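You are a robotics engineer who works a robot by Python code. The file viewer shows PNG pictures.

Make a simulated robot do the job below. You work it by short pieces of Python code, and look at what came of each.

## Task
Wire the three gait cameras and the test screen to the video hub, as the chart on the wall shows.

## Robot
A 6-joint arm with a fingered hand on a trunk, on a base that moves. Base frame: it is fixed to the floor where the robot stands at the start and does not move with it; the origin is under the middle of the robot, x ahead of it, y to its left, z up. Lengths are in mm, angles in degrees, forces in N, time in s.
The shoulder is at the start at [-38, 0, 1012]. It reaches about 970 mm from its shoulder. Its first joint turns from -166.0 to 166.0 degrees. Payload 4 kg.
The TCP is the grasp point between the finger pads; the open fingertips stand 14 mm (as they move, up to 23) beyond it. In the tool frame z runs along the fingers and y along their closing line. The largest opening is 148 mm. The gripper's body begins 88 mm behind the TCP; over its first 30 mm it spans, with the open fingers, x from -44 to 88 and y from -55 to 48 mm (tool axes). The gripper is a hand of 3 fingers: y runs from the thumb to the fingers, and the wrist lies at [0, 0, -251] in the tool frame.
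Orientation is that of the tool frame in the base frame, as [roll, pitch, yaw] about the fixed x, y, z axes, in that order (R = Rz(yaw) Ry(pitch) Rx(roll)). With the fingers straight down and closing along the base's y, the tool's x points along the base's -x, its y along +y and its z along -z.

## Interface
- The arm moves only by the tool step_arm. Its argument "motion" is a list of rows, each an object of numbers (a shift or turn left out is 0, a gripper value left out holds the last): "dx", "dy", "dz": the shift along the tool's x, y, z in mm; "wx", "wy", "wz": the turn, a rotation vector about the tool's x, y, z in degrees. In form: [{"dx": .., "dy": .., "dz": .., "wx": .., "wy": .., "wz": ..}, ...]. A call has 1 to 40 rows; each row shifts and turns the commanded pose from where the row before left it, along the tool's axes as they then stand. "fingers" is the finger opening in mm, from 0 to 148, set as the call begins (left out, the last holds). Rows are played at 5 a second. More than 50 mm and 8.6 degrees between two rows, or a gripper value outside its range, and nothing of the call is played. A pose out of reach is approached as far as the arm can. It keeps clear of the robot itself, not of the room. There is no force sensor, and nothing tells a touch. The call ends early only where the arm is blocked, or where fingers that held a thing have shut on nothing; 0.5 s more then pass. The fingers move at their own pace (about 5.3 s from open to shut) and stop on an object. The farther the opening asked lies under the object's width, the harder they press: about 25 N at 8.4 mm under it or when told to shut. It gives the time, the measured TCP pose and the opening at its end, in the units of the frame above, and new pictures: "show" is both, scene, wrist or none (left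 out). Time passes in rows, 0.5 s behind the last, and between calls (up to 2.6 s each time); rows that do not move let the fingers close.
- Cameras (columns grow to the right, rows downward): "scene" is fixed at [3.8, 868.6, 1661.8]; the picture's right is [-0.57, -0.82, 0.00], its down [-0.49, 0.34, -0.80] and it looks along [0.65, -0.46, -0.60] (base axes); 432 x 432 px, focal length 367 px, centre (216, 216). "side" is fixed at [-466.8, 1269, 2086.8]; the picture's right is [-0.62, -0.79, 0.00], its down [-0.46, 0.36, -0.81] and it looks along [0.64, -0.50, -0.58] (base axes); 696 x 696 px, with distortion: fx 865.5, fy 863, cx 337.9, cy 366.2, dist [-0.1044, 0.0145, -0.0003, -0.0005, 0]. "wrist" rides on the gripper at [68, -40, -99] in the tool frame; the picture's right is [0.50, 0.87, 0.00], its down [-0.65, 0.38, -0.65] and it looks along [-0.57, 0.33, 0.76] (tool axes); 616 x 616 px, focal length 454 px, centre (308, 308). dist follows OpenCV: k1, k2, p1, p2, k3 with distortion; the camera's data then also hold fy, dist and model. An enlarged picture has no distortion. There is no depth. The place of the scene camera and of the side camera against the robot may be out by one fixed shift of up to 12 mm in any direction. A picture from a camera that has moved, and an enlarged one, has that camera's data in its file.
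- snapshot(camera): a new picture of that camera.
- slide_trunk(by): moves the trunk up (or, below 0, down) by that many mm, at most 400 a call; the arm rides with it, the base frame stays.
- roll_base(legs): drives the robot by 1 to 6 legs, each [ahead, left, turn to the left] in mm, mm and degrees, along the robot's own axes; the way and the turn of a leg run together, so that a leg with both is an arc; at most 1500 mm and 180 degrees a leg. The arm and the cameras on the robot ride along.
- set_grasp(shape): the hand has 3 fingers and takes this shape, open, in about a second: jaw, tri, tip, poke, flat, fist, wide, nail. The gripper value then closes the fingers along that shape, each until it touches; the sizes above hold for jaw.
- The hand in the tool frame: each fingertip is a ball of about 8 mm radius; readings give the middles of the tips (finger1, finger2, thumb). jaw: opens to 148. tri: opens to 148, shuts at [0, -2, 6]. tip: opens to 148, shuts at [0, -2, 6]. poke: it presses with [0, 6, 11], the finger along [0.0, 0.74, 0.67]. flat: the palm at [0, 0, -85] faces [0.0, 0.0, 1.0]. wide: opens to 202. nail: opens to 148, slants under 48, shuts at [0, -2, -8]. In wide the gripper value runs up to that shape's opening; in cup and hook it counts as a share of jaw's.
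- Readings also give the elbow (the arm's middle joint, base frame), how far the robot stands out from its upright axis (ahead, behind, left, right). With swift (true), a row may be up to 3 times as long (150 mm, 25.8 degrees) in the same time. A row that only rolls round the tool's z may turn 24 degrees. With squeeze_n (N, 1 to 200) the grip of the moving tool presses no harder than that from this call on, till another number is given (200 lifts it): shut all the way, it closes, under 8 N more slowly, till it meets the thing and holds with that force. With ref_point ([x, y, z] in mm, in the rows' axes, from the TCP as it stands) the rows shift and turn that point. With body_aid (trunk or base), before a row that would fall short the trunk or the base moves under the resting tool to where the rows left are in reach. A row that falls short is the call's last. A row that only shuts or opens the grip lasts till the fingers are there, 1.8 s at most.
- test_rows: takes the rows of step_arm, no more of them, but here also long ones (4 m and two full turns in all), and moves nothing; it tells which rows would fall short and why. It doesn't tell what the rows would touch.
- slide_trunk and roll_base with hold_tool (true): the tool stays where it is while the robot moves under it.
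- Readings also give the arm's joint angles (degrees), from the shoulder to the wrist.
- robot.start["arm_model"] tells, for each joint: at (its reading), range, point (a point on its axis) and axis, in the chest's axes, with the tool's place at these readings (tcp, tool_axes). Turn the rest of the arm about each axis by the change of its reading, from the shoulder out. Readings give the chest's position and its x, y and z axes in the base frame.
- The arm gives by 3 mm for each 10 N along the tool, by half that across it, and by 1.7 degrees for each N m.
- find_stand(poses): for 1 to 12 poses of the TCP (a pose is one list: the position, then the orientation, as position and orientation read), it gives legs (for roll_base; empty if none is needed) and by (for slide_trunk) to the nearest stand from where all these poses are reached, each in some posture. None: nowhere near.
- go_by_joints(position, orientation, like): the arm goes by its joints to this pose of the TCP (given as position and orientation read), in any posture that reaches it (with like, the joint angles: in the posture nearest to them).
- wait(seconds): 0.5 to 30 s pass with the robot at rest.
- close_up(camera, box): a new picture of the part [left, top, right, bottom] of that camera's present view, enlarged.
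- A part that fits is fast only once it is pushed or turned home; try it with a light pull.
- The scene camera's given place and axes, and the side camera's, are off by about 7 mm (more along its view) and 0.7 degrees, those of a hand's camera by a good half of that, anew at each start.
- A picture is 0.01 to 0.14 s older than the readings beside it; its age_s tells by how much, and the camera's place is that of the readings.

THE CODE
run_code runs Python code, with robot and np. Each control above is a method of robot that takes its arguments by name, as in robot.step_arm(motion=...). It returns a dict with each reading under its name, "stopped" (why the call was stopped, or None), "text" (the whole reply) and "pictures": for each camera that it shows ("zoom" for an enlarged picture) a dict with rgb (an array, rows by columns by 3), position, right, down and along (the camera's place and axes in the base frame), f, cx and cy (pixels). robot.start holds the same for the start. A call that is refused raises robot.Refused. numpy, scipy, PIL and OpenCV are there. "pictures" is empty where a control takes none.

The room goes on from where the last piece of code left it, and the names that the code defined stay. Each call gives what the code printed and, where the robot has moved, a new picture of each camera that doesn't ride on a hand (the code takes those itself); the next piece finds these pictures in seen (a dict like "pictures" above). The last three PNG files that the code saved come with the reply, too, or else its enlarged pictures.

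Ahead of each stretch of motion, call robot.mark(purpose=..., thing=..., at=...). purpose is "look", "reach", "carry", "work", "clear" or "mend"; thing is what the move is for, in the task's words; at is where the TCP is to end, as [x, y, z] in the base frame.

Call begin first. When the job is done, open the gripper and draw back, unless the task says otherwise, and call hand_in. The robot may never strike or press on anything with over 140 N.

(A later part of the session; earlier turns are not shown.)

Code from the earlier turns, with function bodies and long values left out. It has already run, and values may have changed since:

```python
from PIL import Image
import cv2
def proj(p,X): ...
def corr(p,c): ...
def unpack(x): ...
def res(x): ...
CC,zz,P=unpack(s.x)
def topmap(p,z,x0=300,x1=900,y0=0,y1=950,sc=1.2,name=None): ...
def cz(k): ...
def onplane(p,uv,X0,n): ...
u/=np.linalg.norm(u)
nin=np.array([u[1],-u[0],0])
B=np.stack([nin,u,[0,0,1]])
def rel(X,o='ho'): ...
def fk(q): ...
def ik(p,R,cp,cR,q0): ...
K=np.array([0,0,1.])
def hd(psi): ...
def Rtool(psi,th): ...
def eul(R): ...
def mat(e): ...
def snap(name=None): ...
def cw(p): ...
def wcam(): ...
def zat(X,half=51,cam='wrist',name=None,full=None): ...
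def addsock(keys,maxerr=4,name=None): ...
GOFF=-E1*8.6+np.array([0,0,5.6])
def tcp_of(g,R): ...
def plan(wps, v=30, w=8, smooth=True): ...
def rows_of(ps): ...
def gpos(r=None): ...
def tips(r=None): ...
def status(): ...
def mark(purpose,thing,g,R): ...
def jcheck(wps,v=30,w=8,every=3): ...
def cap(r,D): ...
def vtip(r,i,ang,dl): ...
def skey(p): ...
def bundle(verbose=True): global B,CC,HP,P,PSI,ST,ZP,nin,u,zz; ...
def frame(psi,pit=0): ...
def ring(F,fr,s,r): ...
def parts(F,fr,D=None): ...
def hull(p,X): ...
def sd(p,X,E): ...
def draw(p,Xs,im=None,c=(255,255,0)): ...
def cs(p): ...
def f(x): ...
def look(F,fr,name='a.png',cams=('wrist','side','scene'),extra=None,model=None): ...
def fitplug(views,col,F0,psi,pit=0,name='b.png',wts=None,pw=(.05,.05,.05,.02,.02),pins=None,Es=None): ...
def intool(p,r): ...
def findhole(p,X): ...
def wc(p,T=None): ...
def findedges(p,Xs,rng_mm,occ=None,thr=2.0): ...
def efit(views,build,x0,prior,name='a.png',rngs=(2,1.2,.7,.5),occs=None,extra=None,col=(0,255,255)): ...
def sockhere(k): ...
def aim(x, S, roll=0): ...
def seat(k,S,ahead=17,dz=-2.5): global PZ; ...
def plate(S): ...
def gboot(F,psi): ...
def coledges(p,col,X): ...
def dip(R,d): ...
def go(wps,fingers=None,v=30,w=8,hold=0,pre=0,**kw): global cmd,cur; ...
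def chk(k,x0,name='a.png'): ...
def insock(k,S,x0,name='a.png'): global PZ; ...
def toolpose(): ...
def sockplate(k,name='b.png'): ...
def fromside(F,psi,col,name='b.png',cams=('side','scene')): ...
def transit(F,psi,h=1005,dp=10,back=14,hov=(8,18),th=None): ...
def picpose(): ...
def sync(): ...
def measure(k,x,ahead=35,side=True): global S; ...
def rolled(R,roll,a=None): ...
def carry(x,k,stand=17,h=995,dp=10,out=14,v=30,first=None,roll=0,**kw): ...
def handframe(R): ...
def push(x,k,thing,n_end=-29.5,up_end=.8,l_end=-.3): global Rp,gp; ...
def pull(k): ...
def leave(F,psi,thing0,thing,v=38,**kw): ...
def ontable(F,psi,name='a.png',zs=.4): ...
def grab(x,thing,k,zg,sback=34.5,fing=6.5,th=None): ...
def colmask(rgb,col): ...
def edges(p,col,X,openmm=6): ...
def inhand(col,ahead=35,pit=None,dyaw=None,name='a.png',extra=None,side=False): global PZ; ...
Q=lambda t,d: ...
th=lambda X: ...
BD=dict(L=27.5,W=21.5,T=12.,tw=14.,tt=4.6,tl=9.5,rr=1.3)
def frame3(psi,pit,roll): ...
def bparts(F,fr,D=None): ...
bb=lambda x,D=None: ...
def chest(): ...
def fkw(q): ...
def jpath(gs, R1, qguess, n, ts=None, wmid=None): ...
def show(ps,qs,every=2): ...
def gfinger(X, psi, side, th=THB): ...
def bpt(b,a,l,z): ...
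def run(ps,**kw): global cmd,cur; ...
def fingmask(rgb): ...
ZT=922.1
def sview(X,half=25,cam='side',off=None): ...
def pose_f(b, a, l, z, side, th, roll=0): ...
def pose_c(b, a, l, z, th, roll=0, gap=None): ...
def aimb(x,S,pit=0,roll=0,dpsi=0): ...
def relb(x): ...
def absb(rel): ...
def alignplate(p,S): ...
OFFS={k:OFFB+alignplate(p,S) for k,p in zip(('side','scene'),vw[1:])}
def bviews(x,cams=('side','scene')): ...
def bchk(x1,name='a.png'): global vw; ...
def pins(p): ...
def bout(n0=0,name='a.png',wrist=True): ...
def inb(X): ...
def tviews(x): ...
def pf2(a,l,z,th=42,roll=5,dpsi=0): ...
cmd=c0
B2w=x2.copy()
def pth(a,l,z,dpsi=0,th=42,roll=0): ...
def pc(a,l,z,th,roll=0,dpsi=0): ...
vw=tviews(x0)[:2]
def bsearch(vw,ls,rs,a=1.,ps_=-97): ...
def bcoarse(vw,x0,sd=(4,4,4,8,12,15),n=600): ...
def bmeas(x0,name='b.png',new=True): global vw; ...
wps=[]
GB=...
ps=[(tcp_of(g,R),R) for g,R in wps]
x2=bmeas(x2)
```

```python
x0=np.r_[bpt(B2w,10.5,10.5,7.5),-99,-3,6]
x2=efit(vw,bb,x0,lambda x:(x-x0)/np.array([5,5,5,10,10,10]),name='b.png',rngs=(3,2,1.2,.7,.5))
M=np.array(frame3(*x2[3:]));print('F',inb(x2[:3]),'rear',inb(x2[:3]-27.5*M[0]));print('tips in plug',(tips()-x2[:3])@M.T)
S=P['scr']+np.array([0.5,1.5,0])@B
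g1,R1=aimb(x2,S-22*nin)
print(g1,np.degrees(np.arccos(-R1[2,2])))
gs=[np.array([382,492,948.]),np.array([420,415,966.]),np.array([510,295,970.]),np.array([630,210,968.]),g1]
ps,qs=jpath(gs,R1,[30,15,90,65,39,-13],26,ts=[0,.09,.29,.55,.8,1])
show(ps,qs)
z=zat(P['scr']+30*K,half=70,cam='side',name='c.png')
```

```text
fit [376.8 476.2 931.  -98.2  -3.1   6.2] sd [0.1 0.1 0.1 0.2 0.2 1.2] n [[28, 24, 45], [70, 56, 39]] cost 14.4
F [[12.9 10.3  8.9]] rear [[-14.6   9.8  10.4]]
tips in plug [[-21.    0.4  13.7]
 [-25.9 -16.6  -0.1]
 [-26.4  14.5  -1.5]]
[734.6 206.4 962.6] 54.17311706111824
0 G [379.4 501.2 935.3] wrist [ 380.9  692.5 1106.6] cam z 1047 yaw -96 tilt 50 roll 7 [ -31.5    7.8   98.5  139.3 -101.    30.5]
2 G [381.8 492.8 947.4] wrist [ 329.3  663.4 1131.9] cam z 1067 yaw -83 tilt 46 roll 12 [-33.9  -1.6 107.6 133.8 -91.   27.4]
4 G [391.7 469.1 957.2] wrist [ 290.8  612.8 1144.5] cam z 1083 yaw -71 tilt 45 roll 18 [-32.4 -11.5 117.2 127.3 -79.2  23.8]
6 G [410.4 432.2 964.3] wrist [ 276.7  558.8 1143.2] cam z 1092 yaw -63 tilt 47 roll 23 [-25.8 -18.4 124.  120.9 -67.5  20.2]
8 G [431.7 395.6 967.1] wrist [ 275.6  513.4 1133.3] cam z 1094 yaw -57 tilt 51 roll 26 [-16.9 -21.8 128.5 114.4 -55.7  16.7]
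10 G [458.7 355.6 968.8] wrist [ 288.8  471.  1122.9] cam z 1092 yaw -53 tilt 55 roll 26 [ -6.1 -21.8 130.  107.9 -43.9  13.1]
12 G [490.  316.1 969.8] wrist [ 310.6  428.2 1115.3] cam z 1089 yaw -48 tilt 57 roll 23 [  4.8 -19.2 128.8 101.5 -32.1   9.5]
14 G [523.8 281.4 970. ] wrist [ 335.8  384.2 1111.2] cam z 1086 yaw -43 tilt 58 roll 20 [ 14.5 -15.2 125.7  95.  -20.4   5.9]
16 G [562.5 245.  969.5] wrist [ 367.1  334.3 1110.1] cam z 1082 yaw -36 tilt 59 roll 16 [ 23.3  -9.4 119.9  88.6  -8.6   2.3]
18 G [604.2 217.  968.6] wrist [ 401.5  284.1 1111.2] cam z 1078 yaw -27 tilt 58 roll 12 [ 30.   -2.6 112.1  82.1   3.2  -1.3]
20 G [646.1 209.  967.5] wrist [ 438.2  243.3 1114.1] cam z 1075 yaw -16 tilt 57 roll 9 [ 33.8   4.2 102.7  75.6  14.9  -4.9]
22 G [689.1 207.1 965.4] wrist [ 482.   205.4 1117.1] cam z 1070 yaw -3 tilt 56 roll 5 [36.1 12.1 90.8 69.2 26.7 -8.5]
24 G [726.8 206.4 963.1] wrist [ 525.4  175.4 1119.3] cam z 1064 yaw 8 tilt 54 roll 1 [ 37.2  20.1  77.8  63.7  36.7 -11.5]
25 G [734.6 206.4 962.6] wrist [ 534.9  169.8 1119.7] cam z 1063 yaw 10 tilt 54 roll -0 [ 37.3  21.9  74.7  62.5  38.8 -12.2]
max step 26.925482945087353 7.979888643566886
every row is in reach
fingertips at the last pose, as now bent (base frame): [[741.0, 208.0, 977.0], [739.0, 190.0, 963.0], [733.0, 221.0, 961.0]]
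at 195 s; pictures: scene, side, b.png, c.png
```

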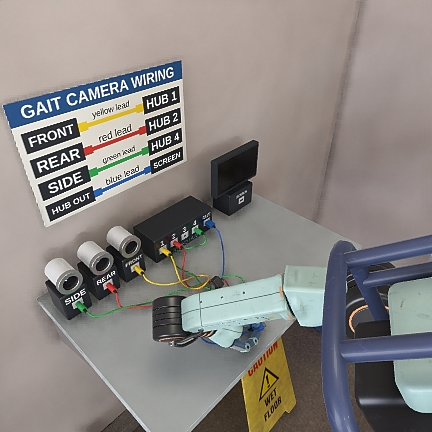

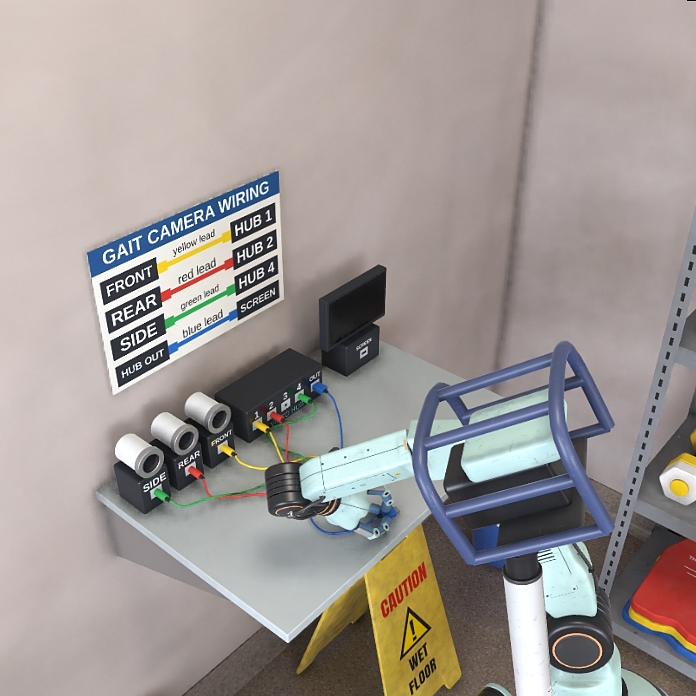

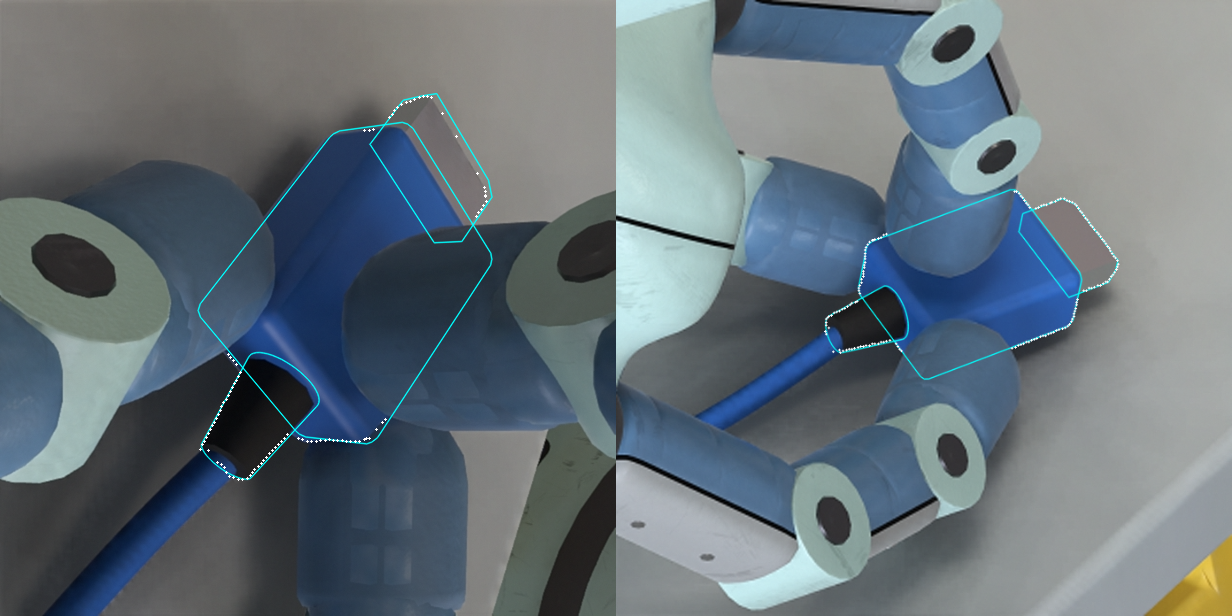

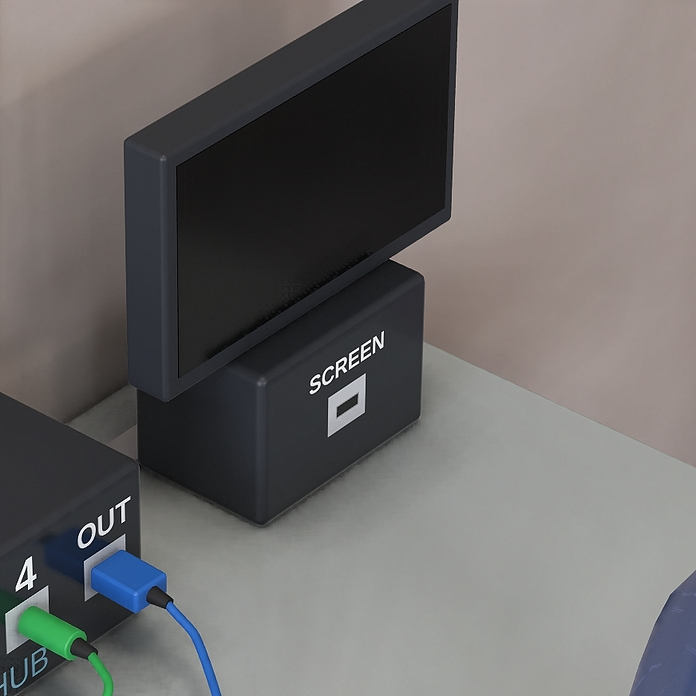

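```python
gc=cmd[0]+cmd[1]@GOFF
w=(gc+6*hd(x2[3])+0.3*K,cmd[1])
mark('mend','blue lead, second plug',*w)
go([w],v=7,pre=2,fingers=28)
print(inb(tips()))
def bfit(x0,name='b.png'):
    global vw
    vw=tviews(x0)[:2]
    x=efit(vw,bb,x0,lambda x:(x-x0)/np.array([5,5,5,10,10,10]),name=name,rngs=(3,2,1.2,.7,.5))
    M=np.array(frame3(*x[3:]));print('F',inb(x[:3]),'rear',inb(x[:3]-27.5*M[0]));print('tips in plug',(tips()-x[:3])@M.T);return x
x2=bfit(x2+np.r_[0,0,-1,0,0,4])
```

```text
t 196.5 stopped None G [379.6 497.9 932.4] pos-cmd [ 1.1  2.  -0.3] rot-cmd [-0.1 -0.1 -0.2]
   gap 27.1 tips [[17.6, 9.4, 5.2], [-17.9, 11.2, 5.3], [0.3, -21.8, 6.5]] q [-30.1, 9.4, 0.0, 97.1, 140.4, -102.7, 31.0]
[[  8.7   7.9  32.7]
 [-10.   -8.8   7.5]
 [ -9.4  28.8  10.2]]
fit [377.  476.  928.3 -99.2  -5.    1.2] sd [0.1 0.1 0.1 0.1 0.2 0.8] n [[80, 46, 43], [117, 55, 39]] cost 18.1
F [[13.1 10.6  6.2]] rear [[-14.3  10.6   8.6]]
tips in plug [[ -6.6  -2.1  26.1]
 [-23.1 -19.4  -0.2]
 [-22.8  18.3   1.7]]
at 197 s; pictures: scene, side, b.png
```

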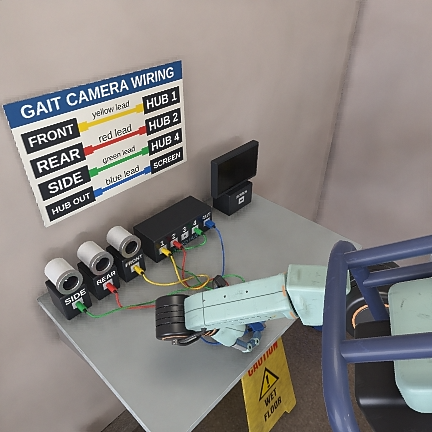

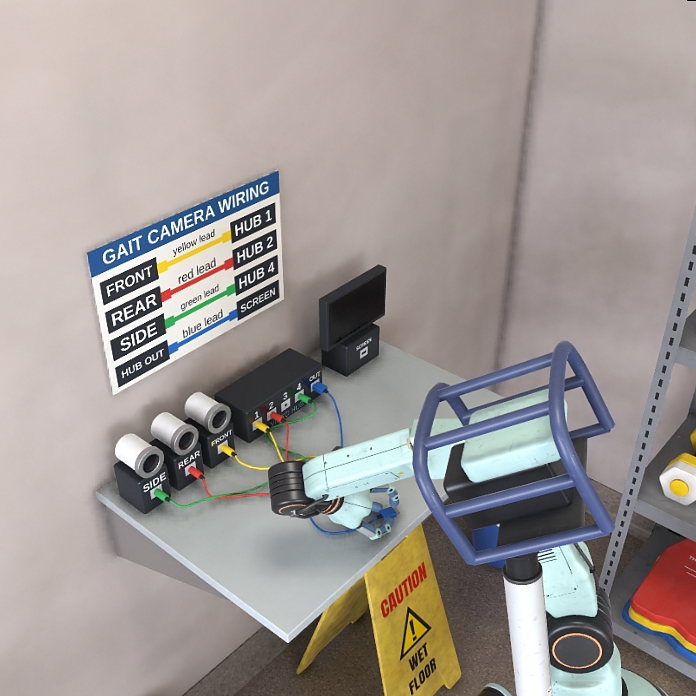

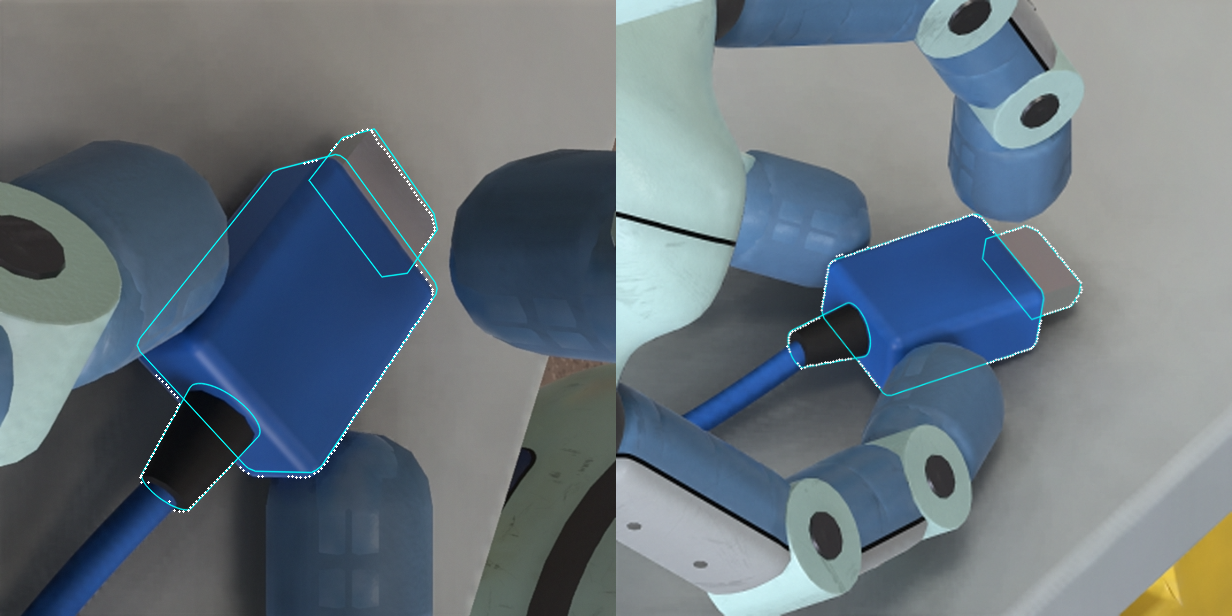

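```python
gc=cmd[0]+cmd[1]@GOFF
w=(gc+1.2*hd(x2[3])-1.0*K,rolled(cmd[1],-2.5,hd(x2[3])))
mark('reach','blue lead, second plug',*w)
go([w],hold=2,fingers=10,squeeze_n=8)
print(inb(tips()))
x2=bfit(x2+np.r_[1.2*hd(x2[3]),0,0,0])
```

```text
t 197.6 stopped None G [379.  496.5 931.9] pos-cmd [0.7 1.8 0.1] rot-cmd [ 0.3 -0.2 -0.2]
   gap 17.7 tips [[4.9, 2.9, 0.8], [-13.0, 11.8, 5.8], [-0.2, -17.3, 5.4]] q [-29.2, 9.9, 0.0, 96.1, 141.5, -103.1, 28.4]
[[-2.1  8.3 23.9]
 [-5.3 -7.6 11.1]
 [-7.7 24.1 10.7]]
fit [ 377.3  476.5  928.3 -103.3   -9.2  -16.1] sd [0.1 0.1 0.2 0.3 0.3 1. ] n [[12, 39, 13], [17, 24, 9]] cost 8.7
F [[12.6 10.8  6.2]] rear [[-14.5  12.7  10.5]]
tips in plug [[-17.1  -7.6  13.6]
 [-17.1 -19.5  -3.3]
 [-21.6  11.    4.4]]
at 198 s; pictures: scene, side, b.png
```

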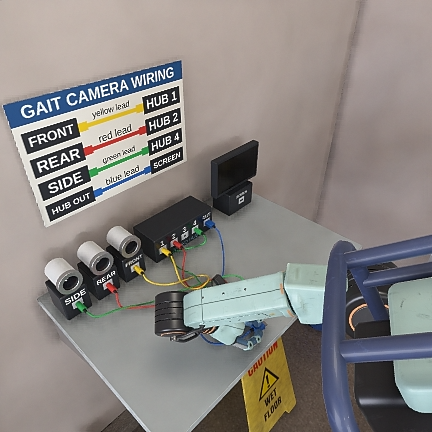

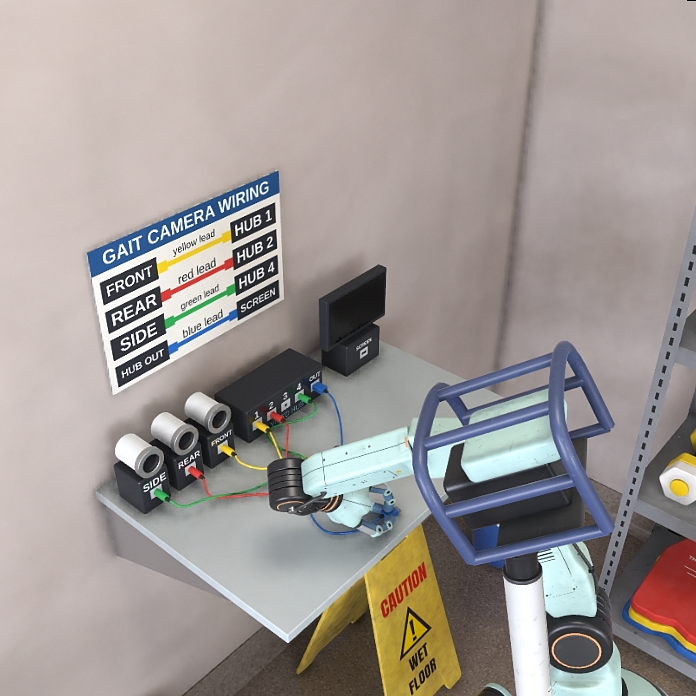

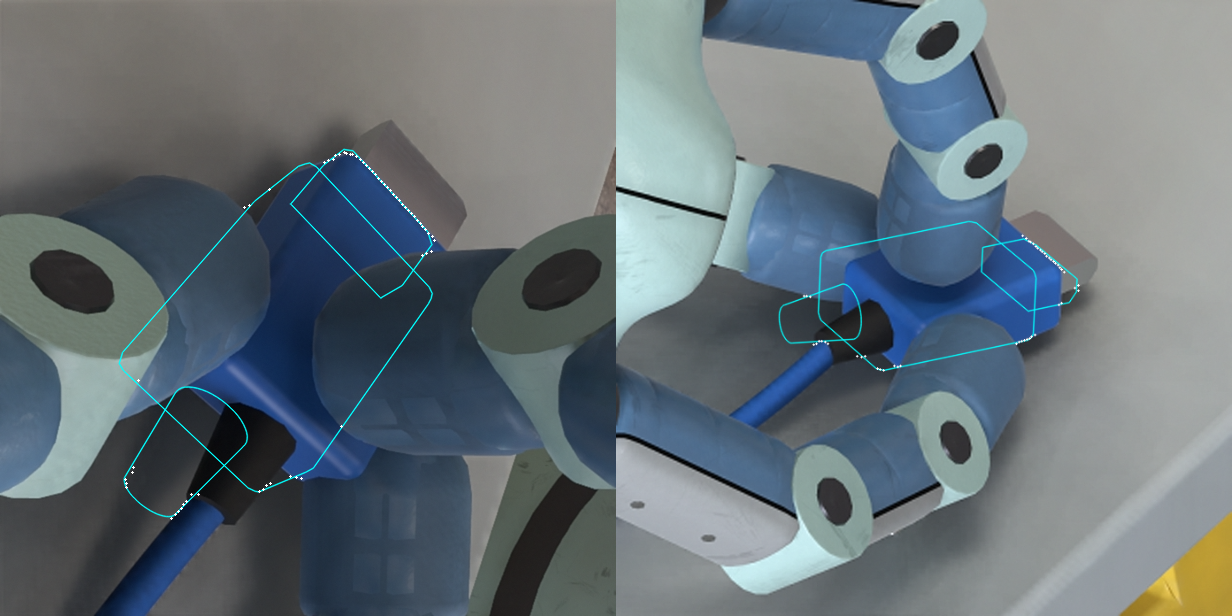

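```python
x2=bfit(np.r_[bpt(B2w,16.5,9.7,8.3),-98,-4,-5])
```

```text
fit [376.1 472.9 931.  -94.5  -3.8  -6. ] sd [0.1 0.1 0.1 0.2 0.2 1. ] n [[37, 47, 43], [54, 49, 38]] cost 17.7
F [[16.4 10.2  8.9]] rear [[-11.    7.9  10.7]]
tips in plug [[-19.5  -1.8  13.6]
 [-23.1 -15.9  -1. ]
 [-22.9  15.8   2. ]]
at 198 s; pictures: b.png
```

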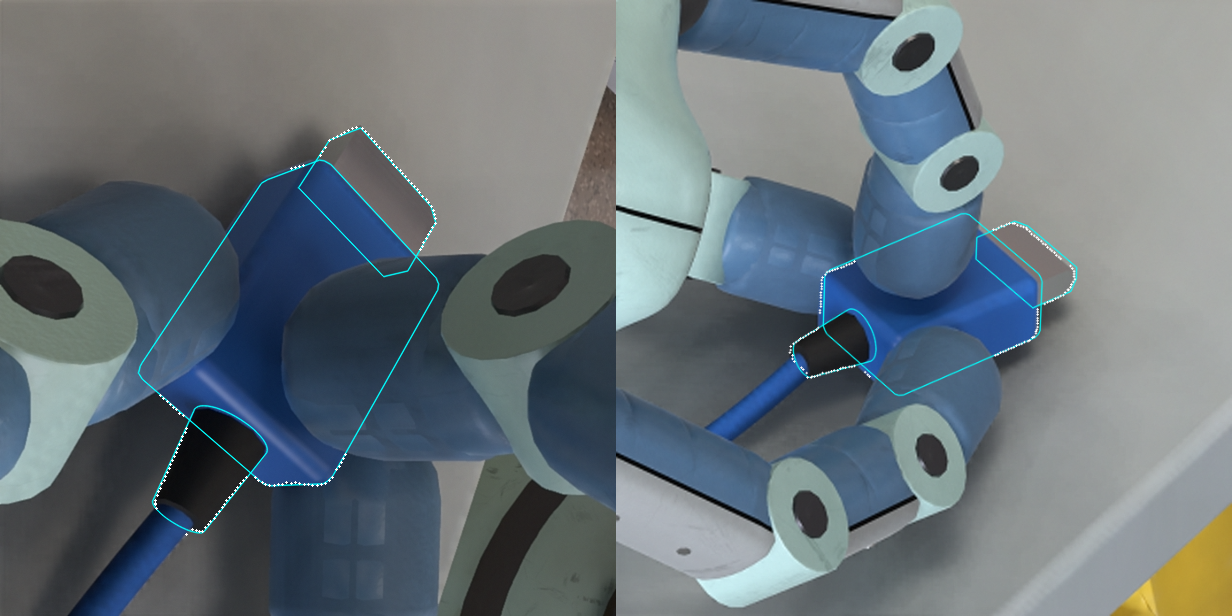

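```python
S=P['scr']+np.array([0.5,1.5,0])@B
g1,R1=aimb(x2,S-23*nin+1*K)
gs=[np.array([382,486,949.]),np.array([425,412,966.]),np.array([515,298,970.]),np.array([632,213,968.]),g1]
ps,qs=jpath(gs,R1,[30,15,90,65,39,-13],26,ts=[0,.09,.29,.55,.8,1])
show(ps,qs,every=6)
REL=relb(x2)
mark('carry','blue lead, second plug',g1,R1)
run(ps)
x0=absb(REL);print(x0)
vw=bviews(x0)
Image.fromarray(np.hstack([cv2.resize(draw(v,bb(x0)),(616,616)) for v in vw])).save('a.png')
p=snap('b.png')
```

```text
0 G [378.4 494.2 935. ] wrist [ 386.7  684.4 1107.3] cam z 1045 yaw -96 tilt 50 roll 5 [ -30.2    7.6   98.5  140.1 -101.    27.9]
6 G [414.5 428.6 964.4] wrist [ 283.9  554.8 1145.8] cam z 1093 yaw -64 tilt 47 roll 24 [-24.2 -18.  123.1 122.  -66.7  20.3]
12 G [495.3 318.4 969.8] wrist [ 314.7  425.7 1117.3] cam z 1092 yaw -50 tilt 57 roll 27 [  5.5 -18.8 128.  103.  -30.6  12.4]
18 G [606.6 220.3 968.6] wrist [ 401.7  279.1 1111.7] cam z 1085 yaw -30 tilt 58 roll 20 [ 30.7  -2.3 111.7  84.    5.6   4.4]
24 G [729.  208.5 963.2] wrist [ 528.1  164.6 1116.9] cam z 1074 yaw 5 tilt 55 roll 11 [38.1 21.4 76.3 65.9 39.9 -3.2]
25 G [737.  208.5 962.7] wrist [ 538.   158.7 1117. ] cam z 1073 yaw 7 tilt 55 roll 10 [38.2 23.4 73.  64.8 42.  -3.7]
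max step 26.48096638492856 8.047162903719874
every row is in reach
fingertips at the last pose, as now bent (base frame): [[743.0, 207.0, 976.0], [742.0, 192.0, 961.0], [736.0, 223.0, 964.0]]
t 203.3 stopped None G [737.6 207.8 960.8] pos-cmd [ 0.6 -0.7 -1.9] rot-cmd [ 0.1 -0.  -0.1]
   gap 18.1 tips [[11.1, 6.0, 3.5], [-15.6, 10.0, 5.7], [0.3, -18.6, 5.7]] q [38.2, 23.6, 0.0, 73.0, 65.1, 41.9, -4.0]
[761.2 211.3 961.5  11.2   0.4  -0.1]
at 203 s; pictures: scene, side, a.png, b.png
```

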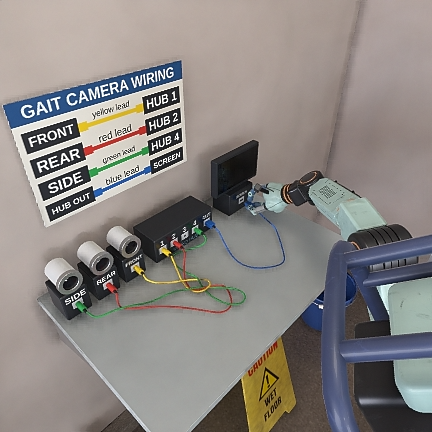

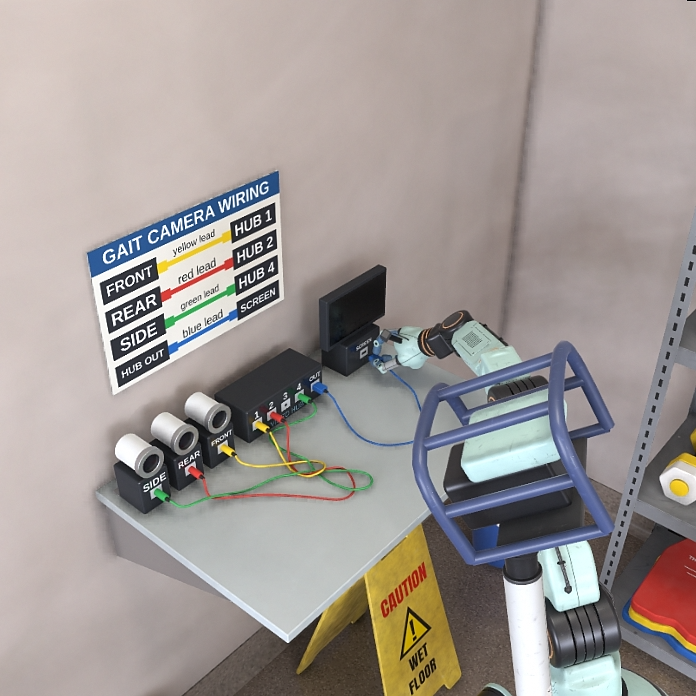

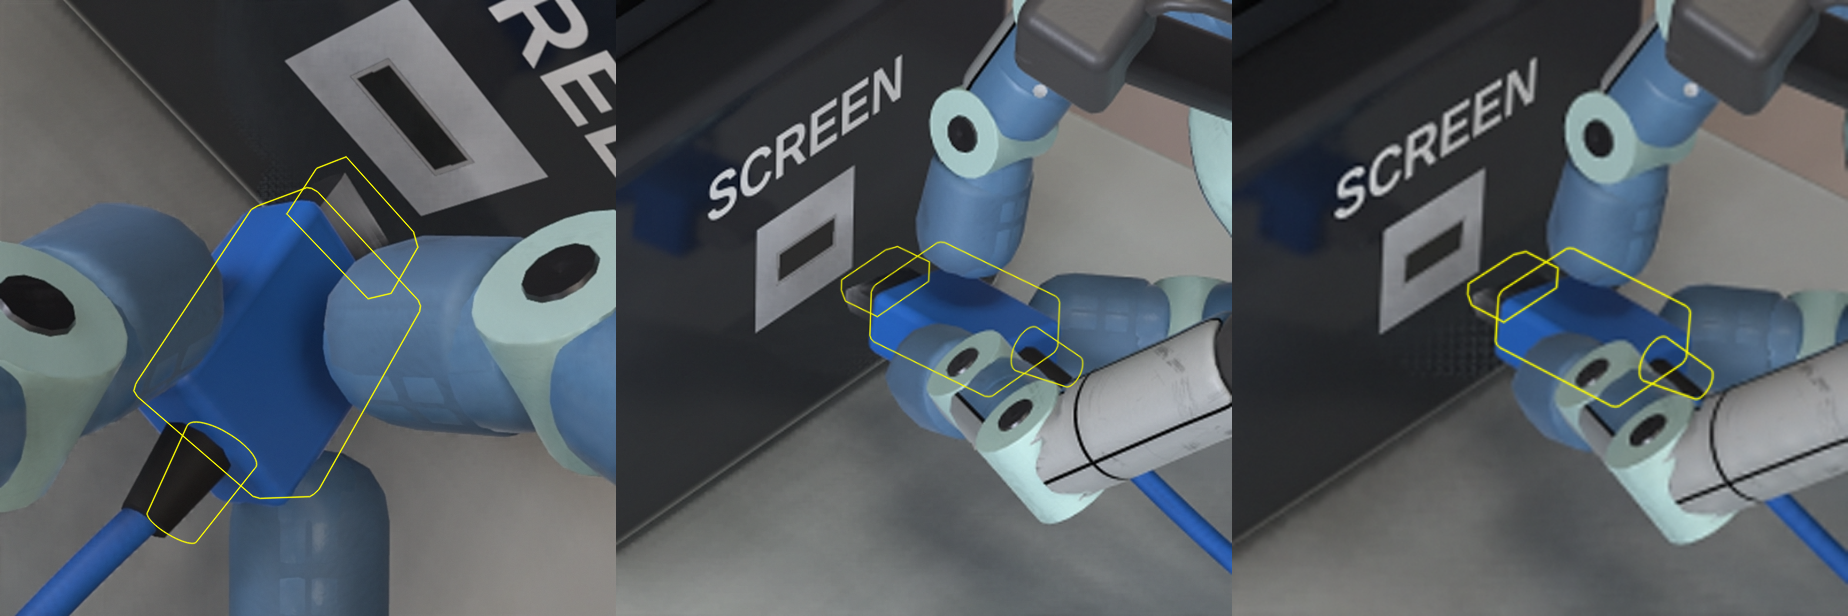

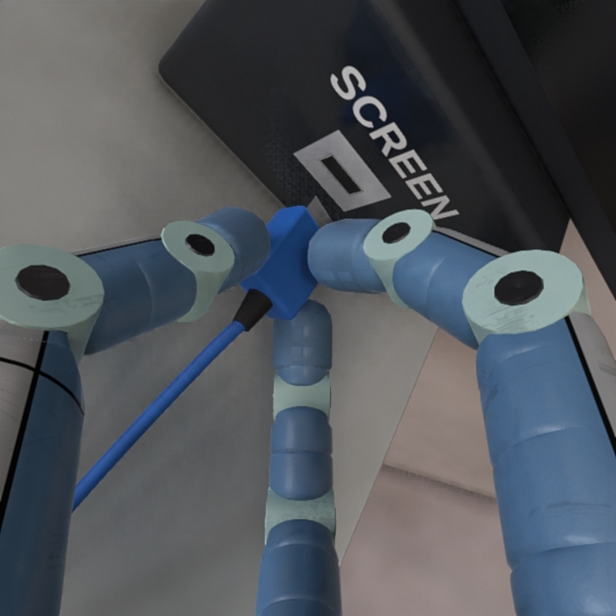

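```python
S=sockplate('scr')
OFFS={k:OFFS[k]+alignplate(p,S) for k,p in zip(('side','scene'),vw[1:])};print(OFFS)
x1=x0+np.r_[-1*nin-2.2*K,0,2,4]
xb=efit(vw,bb,x1,lambda x:(x-x1)/np.array([5,5,5,10,10,20]),name='a.png',extra=S,rngs=(3,2,1.2,.7,.5))
print('F-S',B@(xb[:3]-S),'tip',B@(xb[:3]+9*frame3(*xb[3:])[0]-S))
M=np.array(frame3(*xb[3:]));print('tips in plug',(tips()-xb[:3])@M.T)
xw=efit(vw[:1],bb,xb,lambda x:(x-xb)/np.array([5,5,5,10,10,20]),name='c.png')
print('wrist only F-S',B@(xw[:3]-S),'tip',B@(xw[:3]+9*frame3(*xw[3:])[0]-S))
```

```text
fit [-1.6  0.1] sd [0. 0.] n [[186]] cost 4.5
scr plate - model (n,l,z) [ 0.7  1.4 -0.1]
fit [-0.4  0.8] sd [0.  0.1] n [[172]] cost 3.1
fit [-0.4  0.7] sd [0.  0.1] n [[172]] cost 3.0
{'side': array([ 1.2,  0.5, -0.9]), 'scene': array([ 1.3,  0.8, -1. ])}
fit [760.6 210.1 958.8   6.6  -0.4   8.6] sd [0.1 0.1 0.1 0.2 0.2 0.4] n [[80, 29, 44], [83, 48, 20], [85, 45, 25]] cost 17.1
F-S [-21.6  -2.4  -3.5] tip [-12.6  -3.1  -3.6]
tips in plug [[-12.6   0.6  20.3]
 [-23.  -15.8   1.4]
 [-23.3  16.9   1.7]]
fit [760.1 210.7 959.6   6.9  -1.    9.2] sd [0.3 0.1 0.4 0.4 0.7 1.6] n [[80, 32, 44]] cost 5.9
wrist only F-S [-22.1  -1.7  -2.6] tip [-13.1  -2.4  -2.8]
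at 203 s; pictures: b.png, a.png, c.png
```

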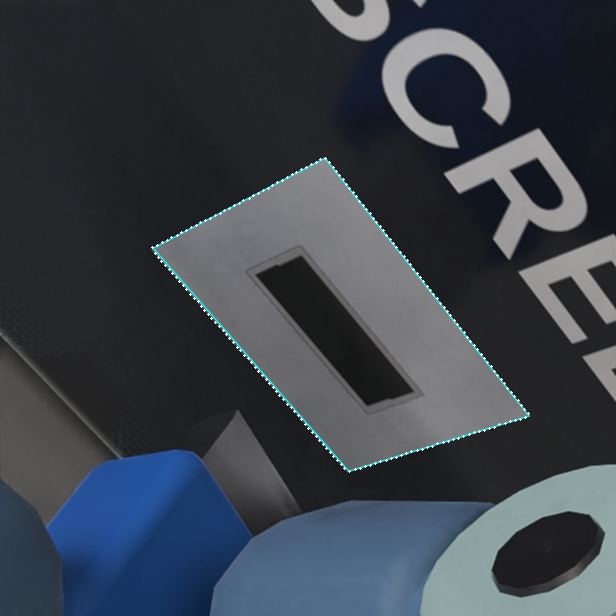

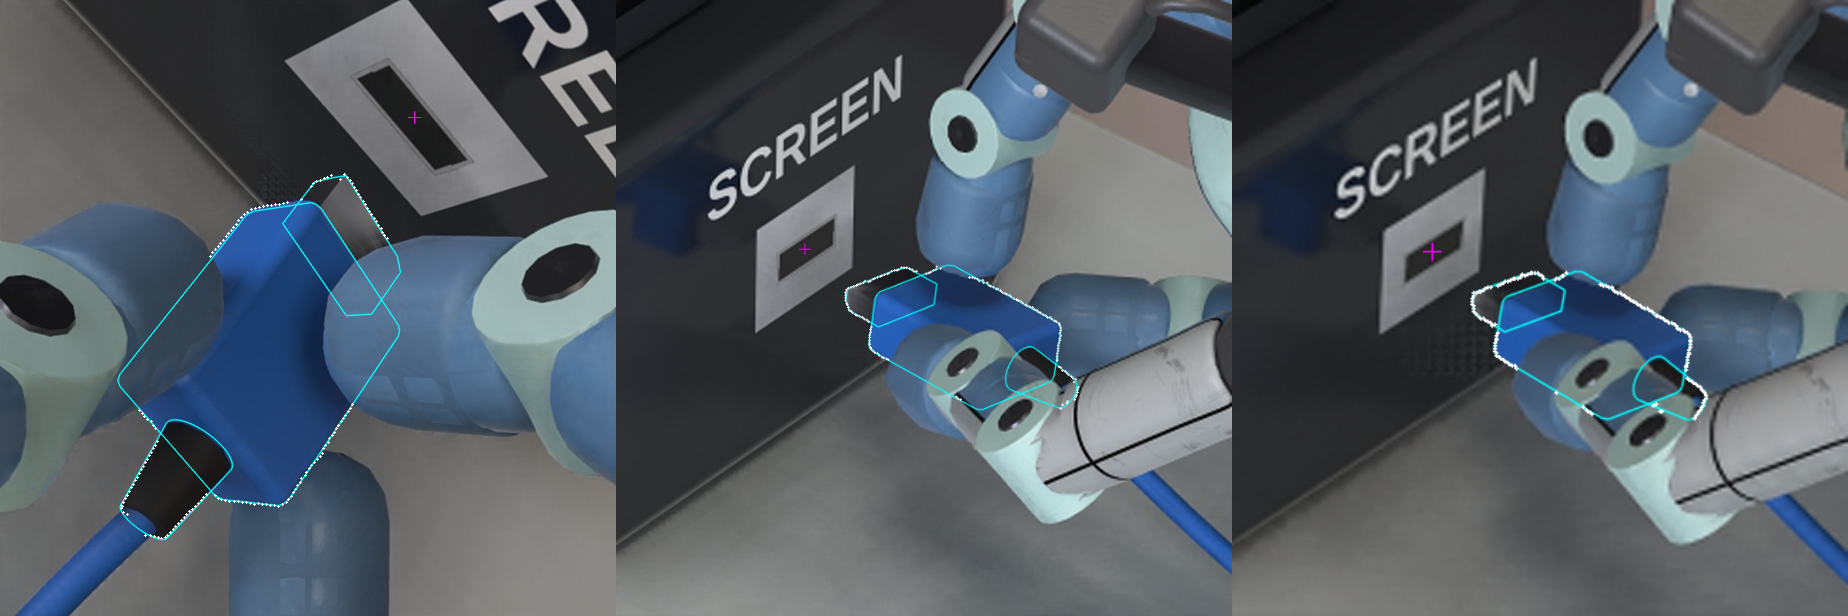

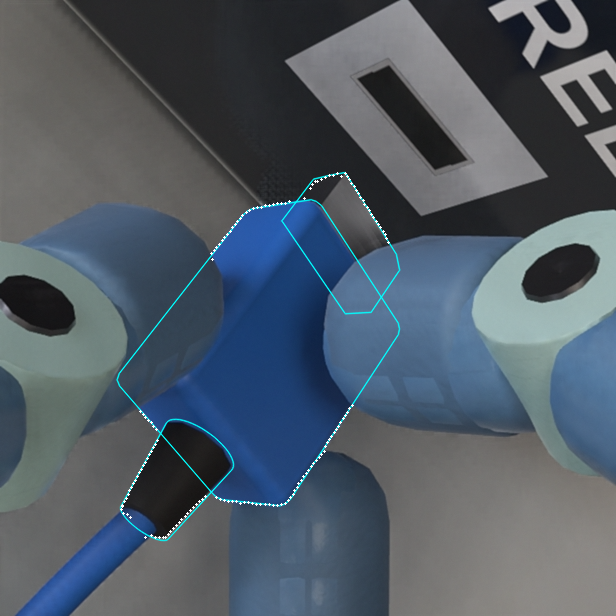

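```python
xb=(xb+xw)/2;REL=relb(xb)
wa=aimb(xb,S-12.5*nin)
mark('carry','blue lead into SCREEN',*wa)
go([wa],v=6,w=5)
def bsock(k):
    global S,OFFS,vw,xb,REL
    x1=absb(REL);vw=bviews(x1);S=sockplate(k)
    OFFS={c:OFFS[c]+alignplate(p,S) for c,p in zip(('side','scene'),vw[1:])}
    xb=efit(vw,bb,x1,lambda x:(x-x1)/np.array([5,5,5,10,10,20]),name='a.png',extra=S,rngs=(3,2,1.2,.7,.5))
    print('F-S',B@(xb[:3]-S),'tip',B@(xb[:3]+9*frame3(*xb[3:])[0]-S))
    M=np.array(frame3(*xb[3:]));print('tips in plug',(tips()-xb[:3])@M.T);REL=relb(xb)
bsock('scr')
```

```text
t 204.4 stopped None G [746.3 211.  963.5] pos-cmd [ 0.4  0.  -1.8] rot-cmd [ 0.3 -0.2 -0.1]
   gap 18.1 tips [[11.1, 6.0, 3.5], [-15.6, 10.0, 5.7], [0.3, -18.6, 5.7]] q [36.9, 23.5, 0.0, 72.5, 63.8, 39.4, -12.0]
fit [-1.7  0.4] sd [0.1 0.1] n [[101]] cost 2.0
scr plate - model (n,l,z) [ 0.8  1.5 -0.3]
fit [ 0.1 -0.2] sd [0.  0.1] n [[146]] cost 2.7
fit [ 0.1 -0.2] sd [0.1 0.1] n [[132]] cost 2.3
fit [768.8 214.9 962.3  10.5  -0.2  -0.1] sd [0.2 0.1 0.2 0.2 0.2 0.5] n [[79, 33, 44], [76, 50, 23], [78, 48, 27]] cost 18.8
F-S [-12.8   0.7   0.2] tip [-3.8  0.6  0.2]
tips in plug [[-12.5   0.3  19.9]
 [-22.5 -16.2   0.9]
 [-23.1  16.5   1.1]]
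at 204 s; pictures: scene, side, b.png, a.png
```

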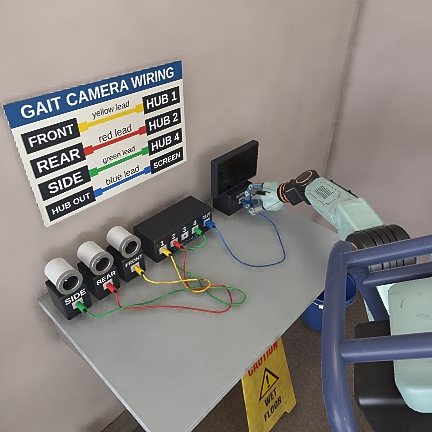

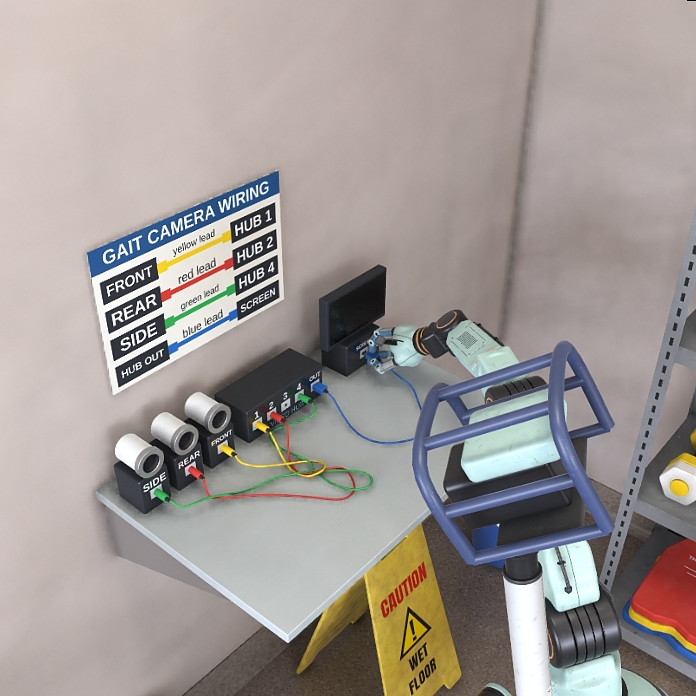

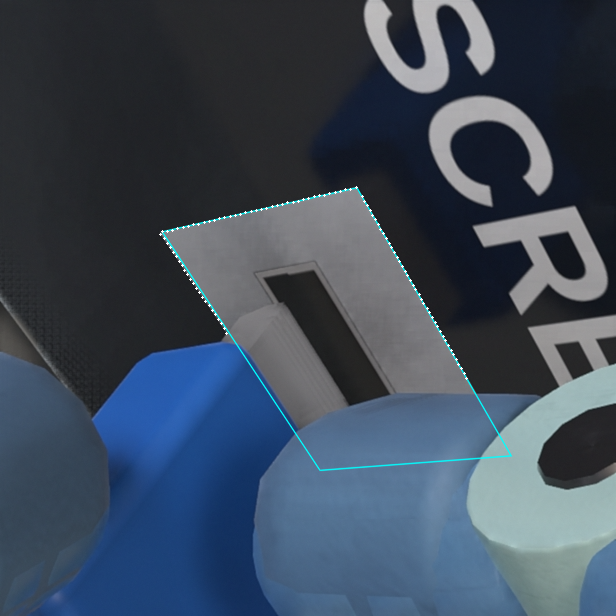

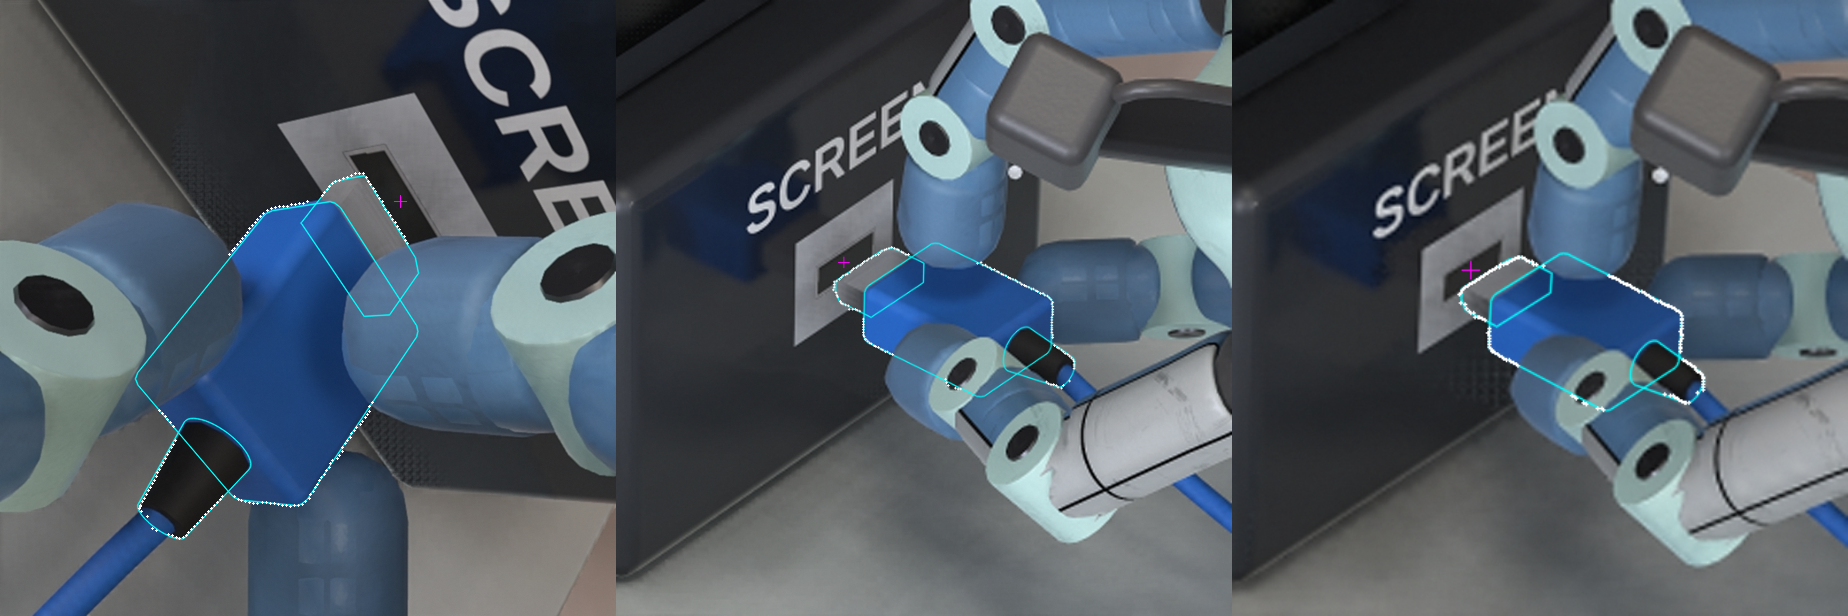

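```python
wa=aimb(xb,S-8.5*nin);wb=aimb(xb,S+0*nin-0.9*K)
mark('work','blue lead into SCREEN',*wb)
go([wa,wb],v=4.5,w=4,squeeze_n=12)
x1=absb(REL);print('expected',B@(x1[:3]-S),x1[3:])
xb=bchk(x1)
```

```text
t 205.6 stopped None G [754.1 212.7 963.5] pos-cmd [-4.5  0.2 -0.6] rot-cmd [ 0.   0.1 -0.2]
   gap 17.9 tips [[2.8, 1.4, -0.6], [-15.0, 10.4, 5.8], [0.0, -17.8, 5.8]] q [36.5, 25.3, 0.0, 69.3, 62.1, 40.2, -10.0]
expected [-4.9  1.   0.1] [11.1 -0.4 -0.2]
fit [773.4 217.8 964.4  11.1  -4.6  -0.8] sd [0.2 0.1 0.2 0.3 0.3 0.7] n [[80, 27], [91, 30], [97, 36]] cost 17.7
F-S [-7.7  2.6  2.3] G-S [-27.7   1.3   1.5]
tips in plug [[-19.3  -1.5  10.8]
 [-19.1 -17.8  -2.4]
 [-20.   14.1  -2.4]]
at 206 s; pictures: scene, side, a.png
```

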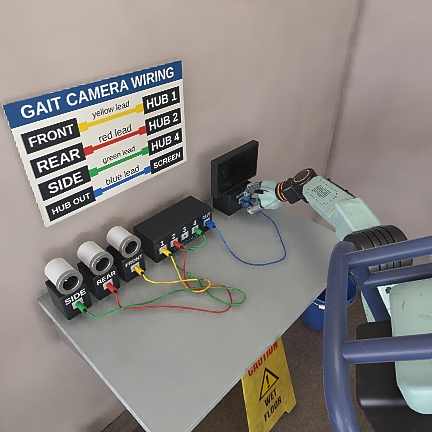

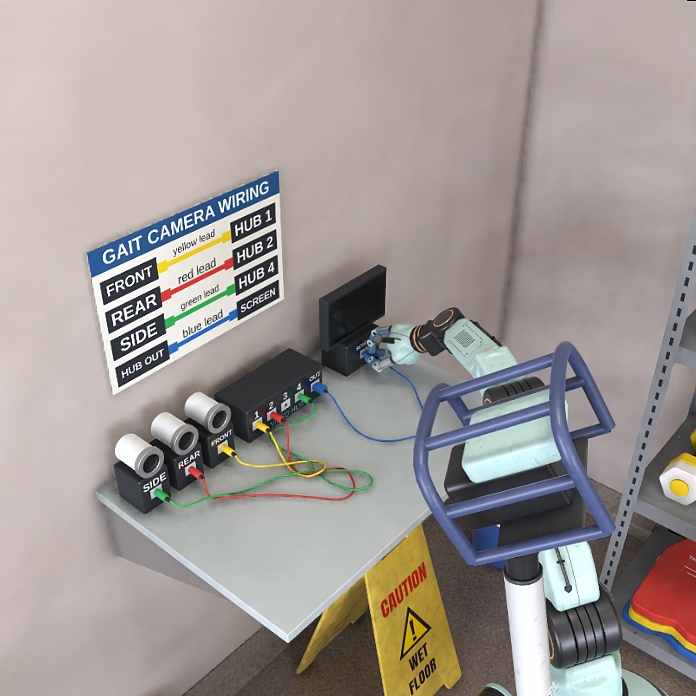

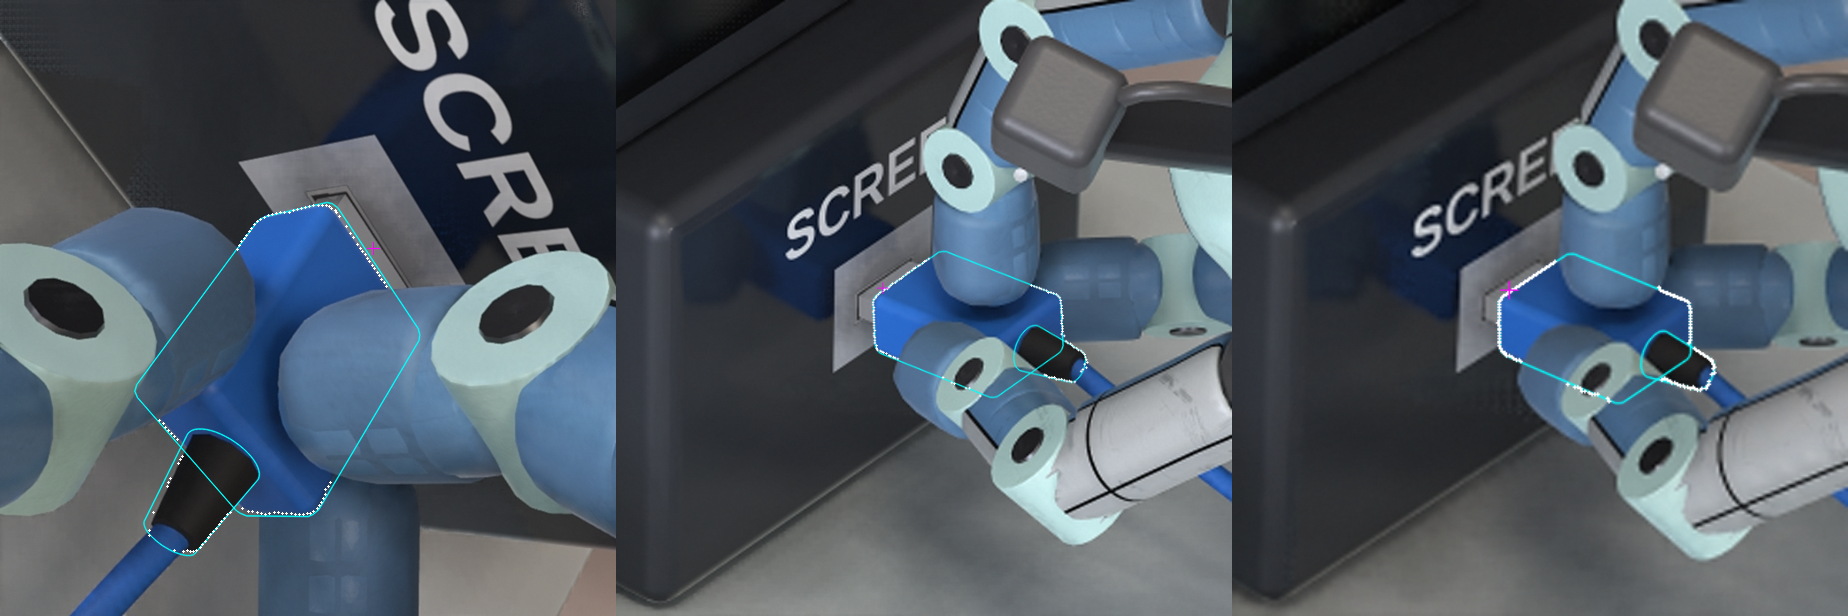

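```python
gc=cmd[0]+cmd[1]@GOFF
w=(gc+7.5*nin-2.2*K-0.5*u,cmd[1])
mark('work','blue lead into SCREEN',*w)
go([(gc+1*nin-1.8*K-0.4*u,cmd[1]),w],v=3)
xo=bout(-1.0)
```

```text
t 206.8 stopped None G [760.4 212.5 962.5] pos-cmd [-5.6 -1.   0.6] rot-cmd [ 0.1  0.2 -0.3]
   gap 18.1 tips [[1.5, -0.2, -2.1], [-15.0, 10.4, 5.1], [0.0, -17.8, 5.8]] q [36.2, 26.4, 0.0, 67.5, 60.9, 40.3, -8.6]
fit [-0.7  0.   0.   0.7 -2.3 -1. ] sd [0.1 0.  0.  0.3 0.3 0.5] n [[77, 37], [95, 30], [94, 33]] cost 16.8
OUT 0.7 G-S [-21.4  -0.1   0.5]
at 207 s; pictures: scene, side, a.png
```

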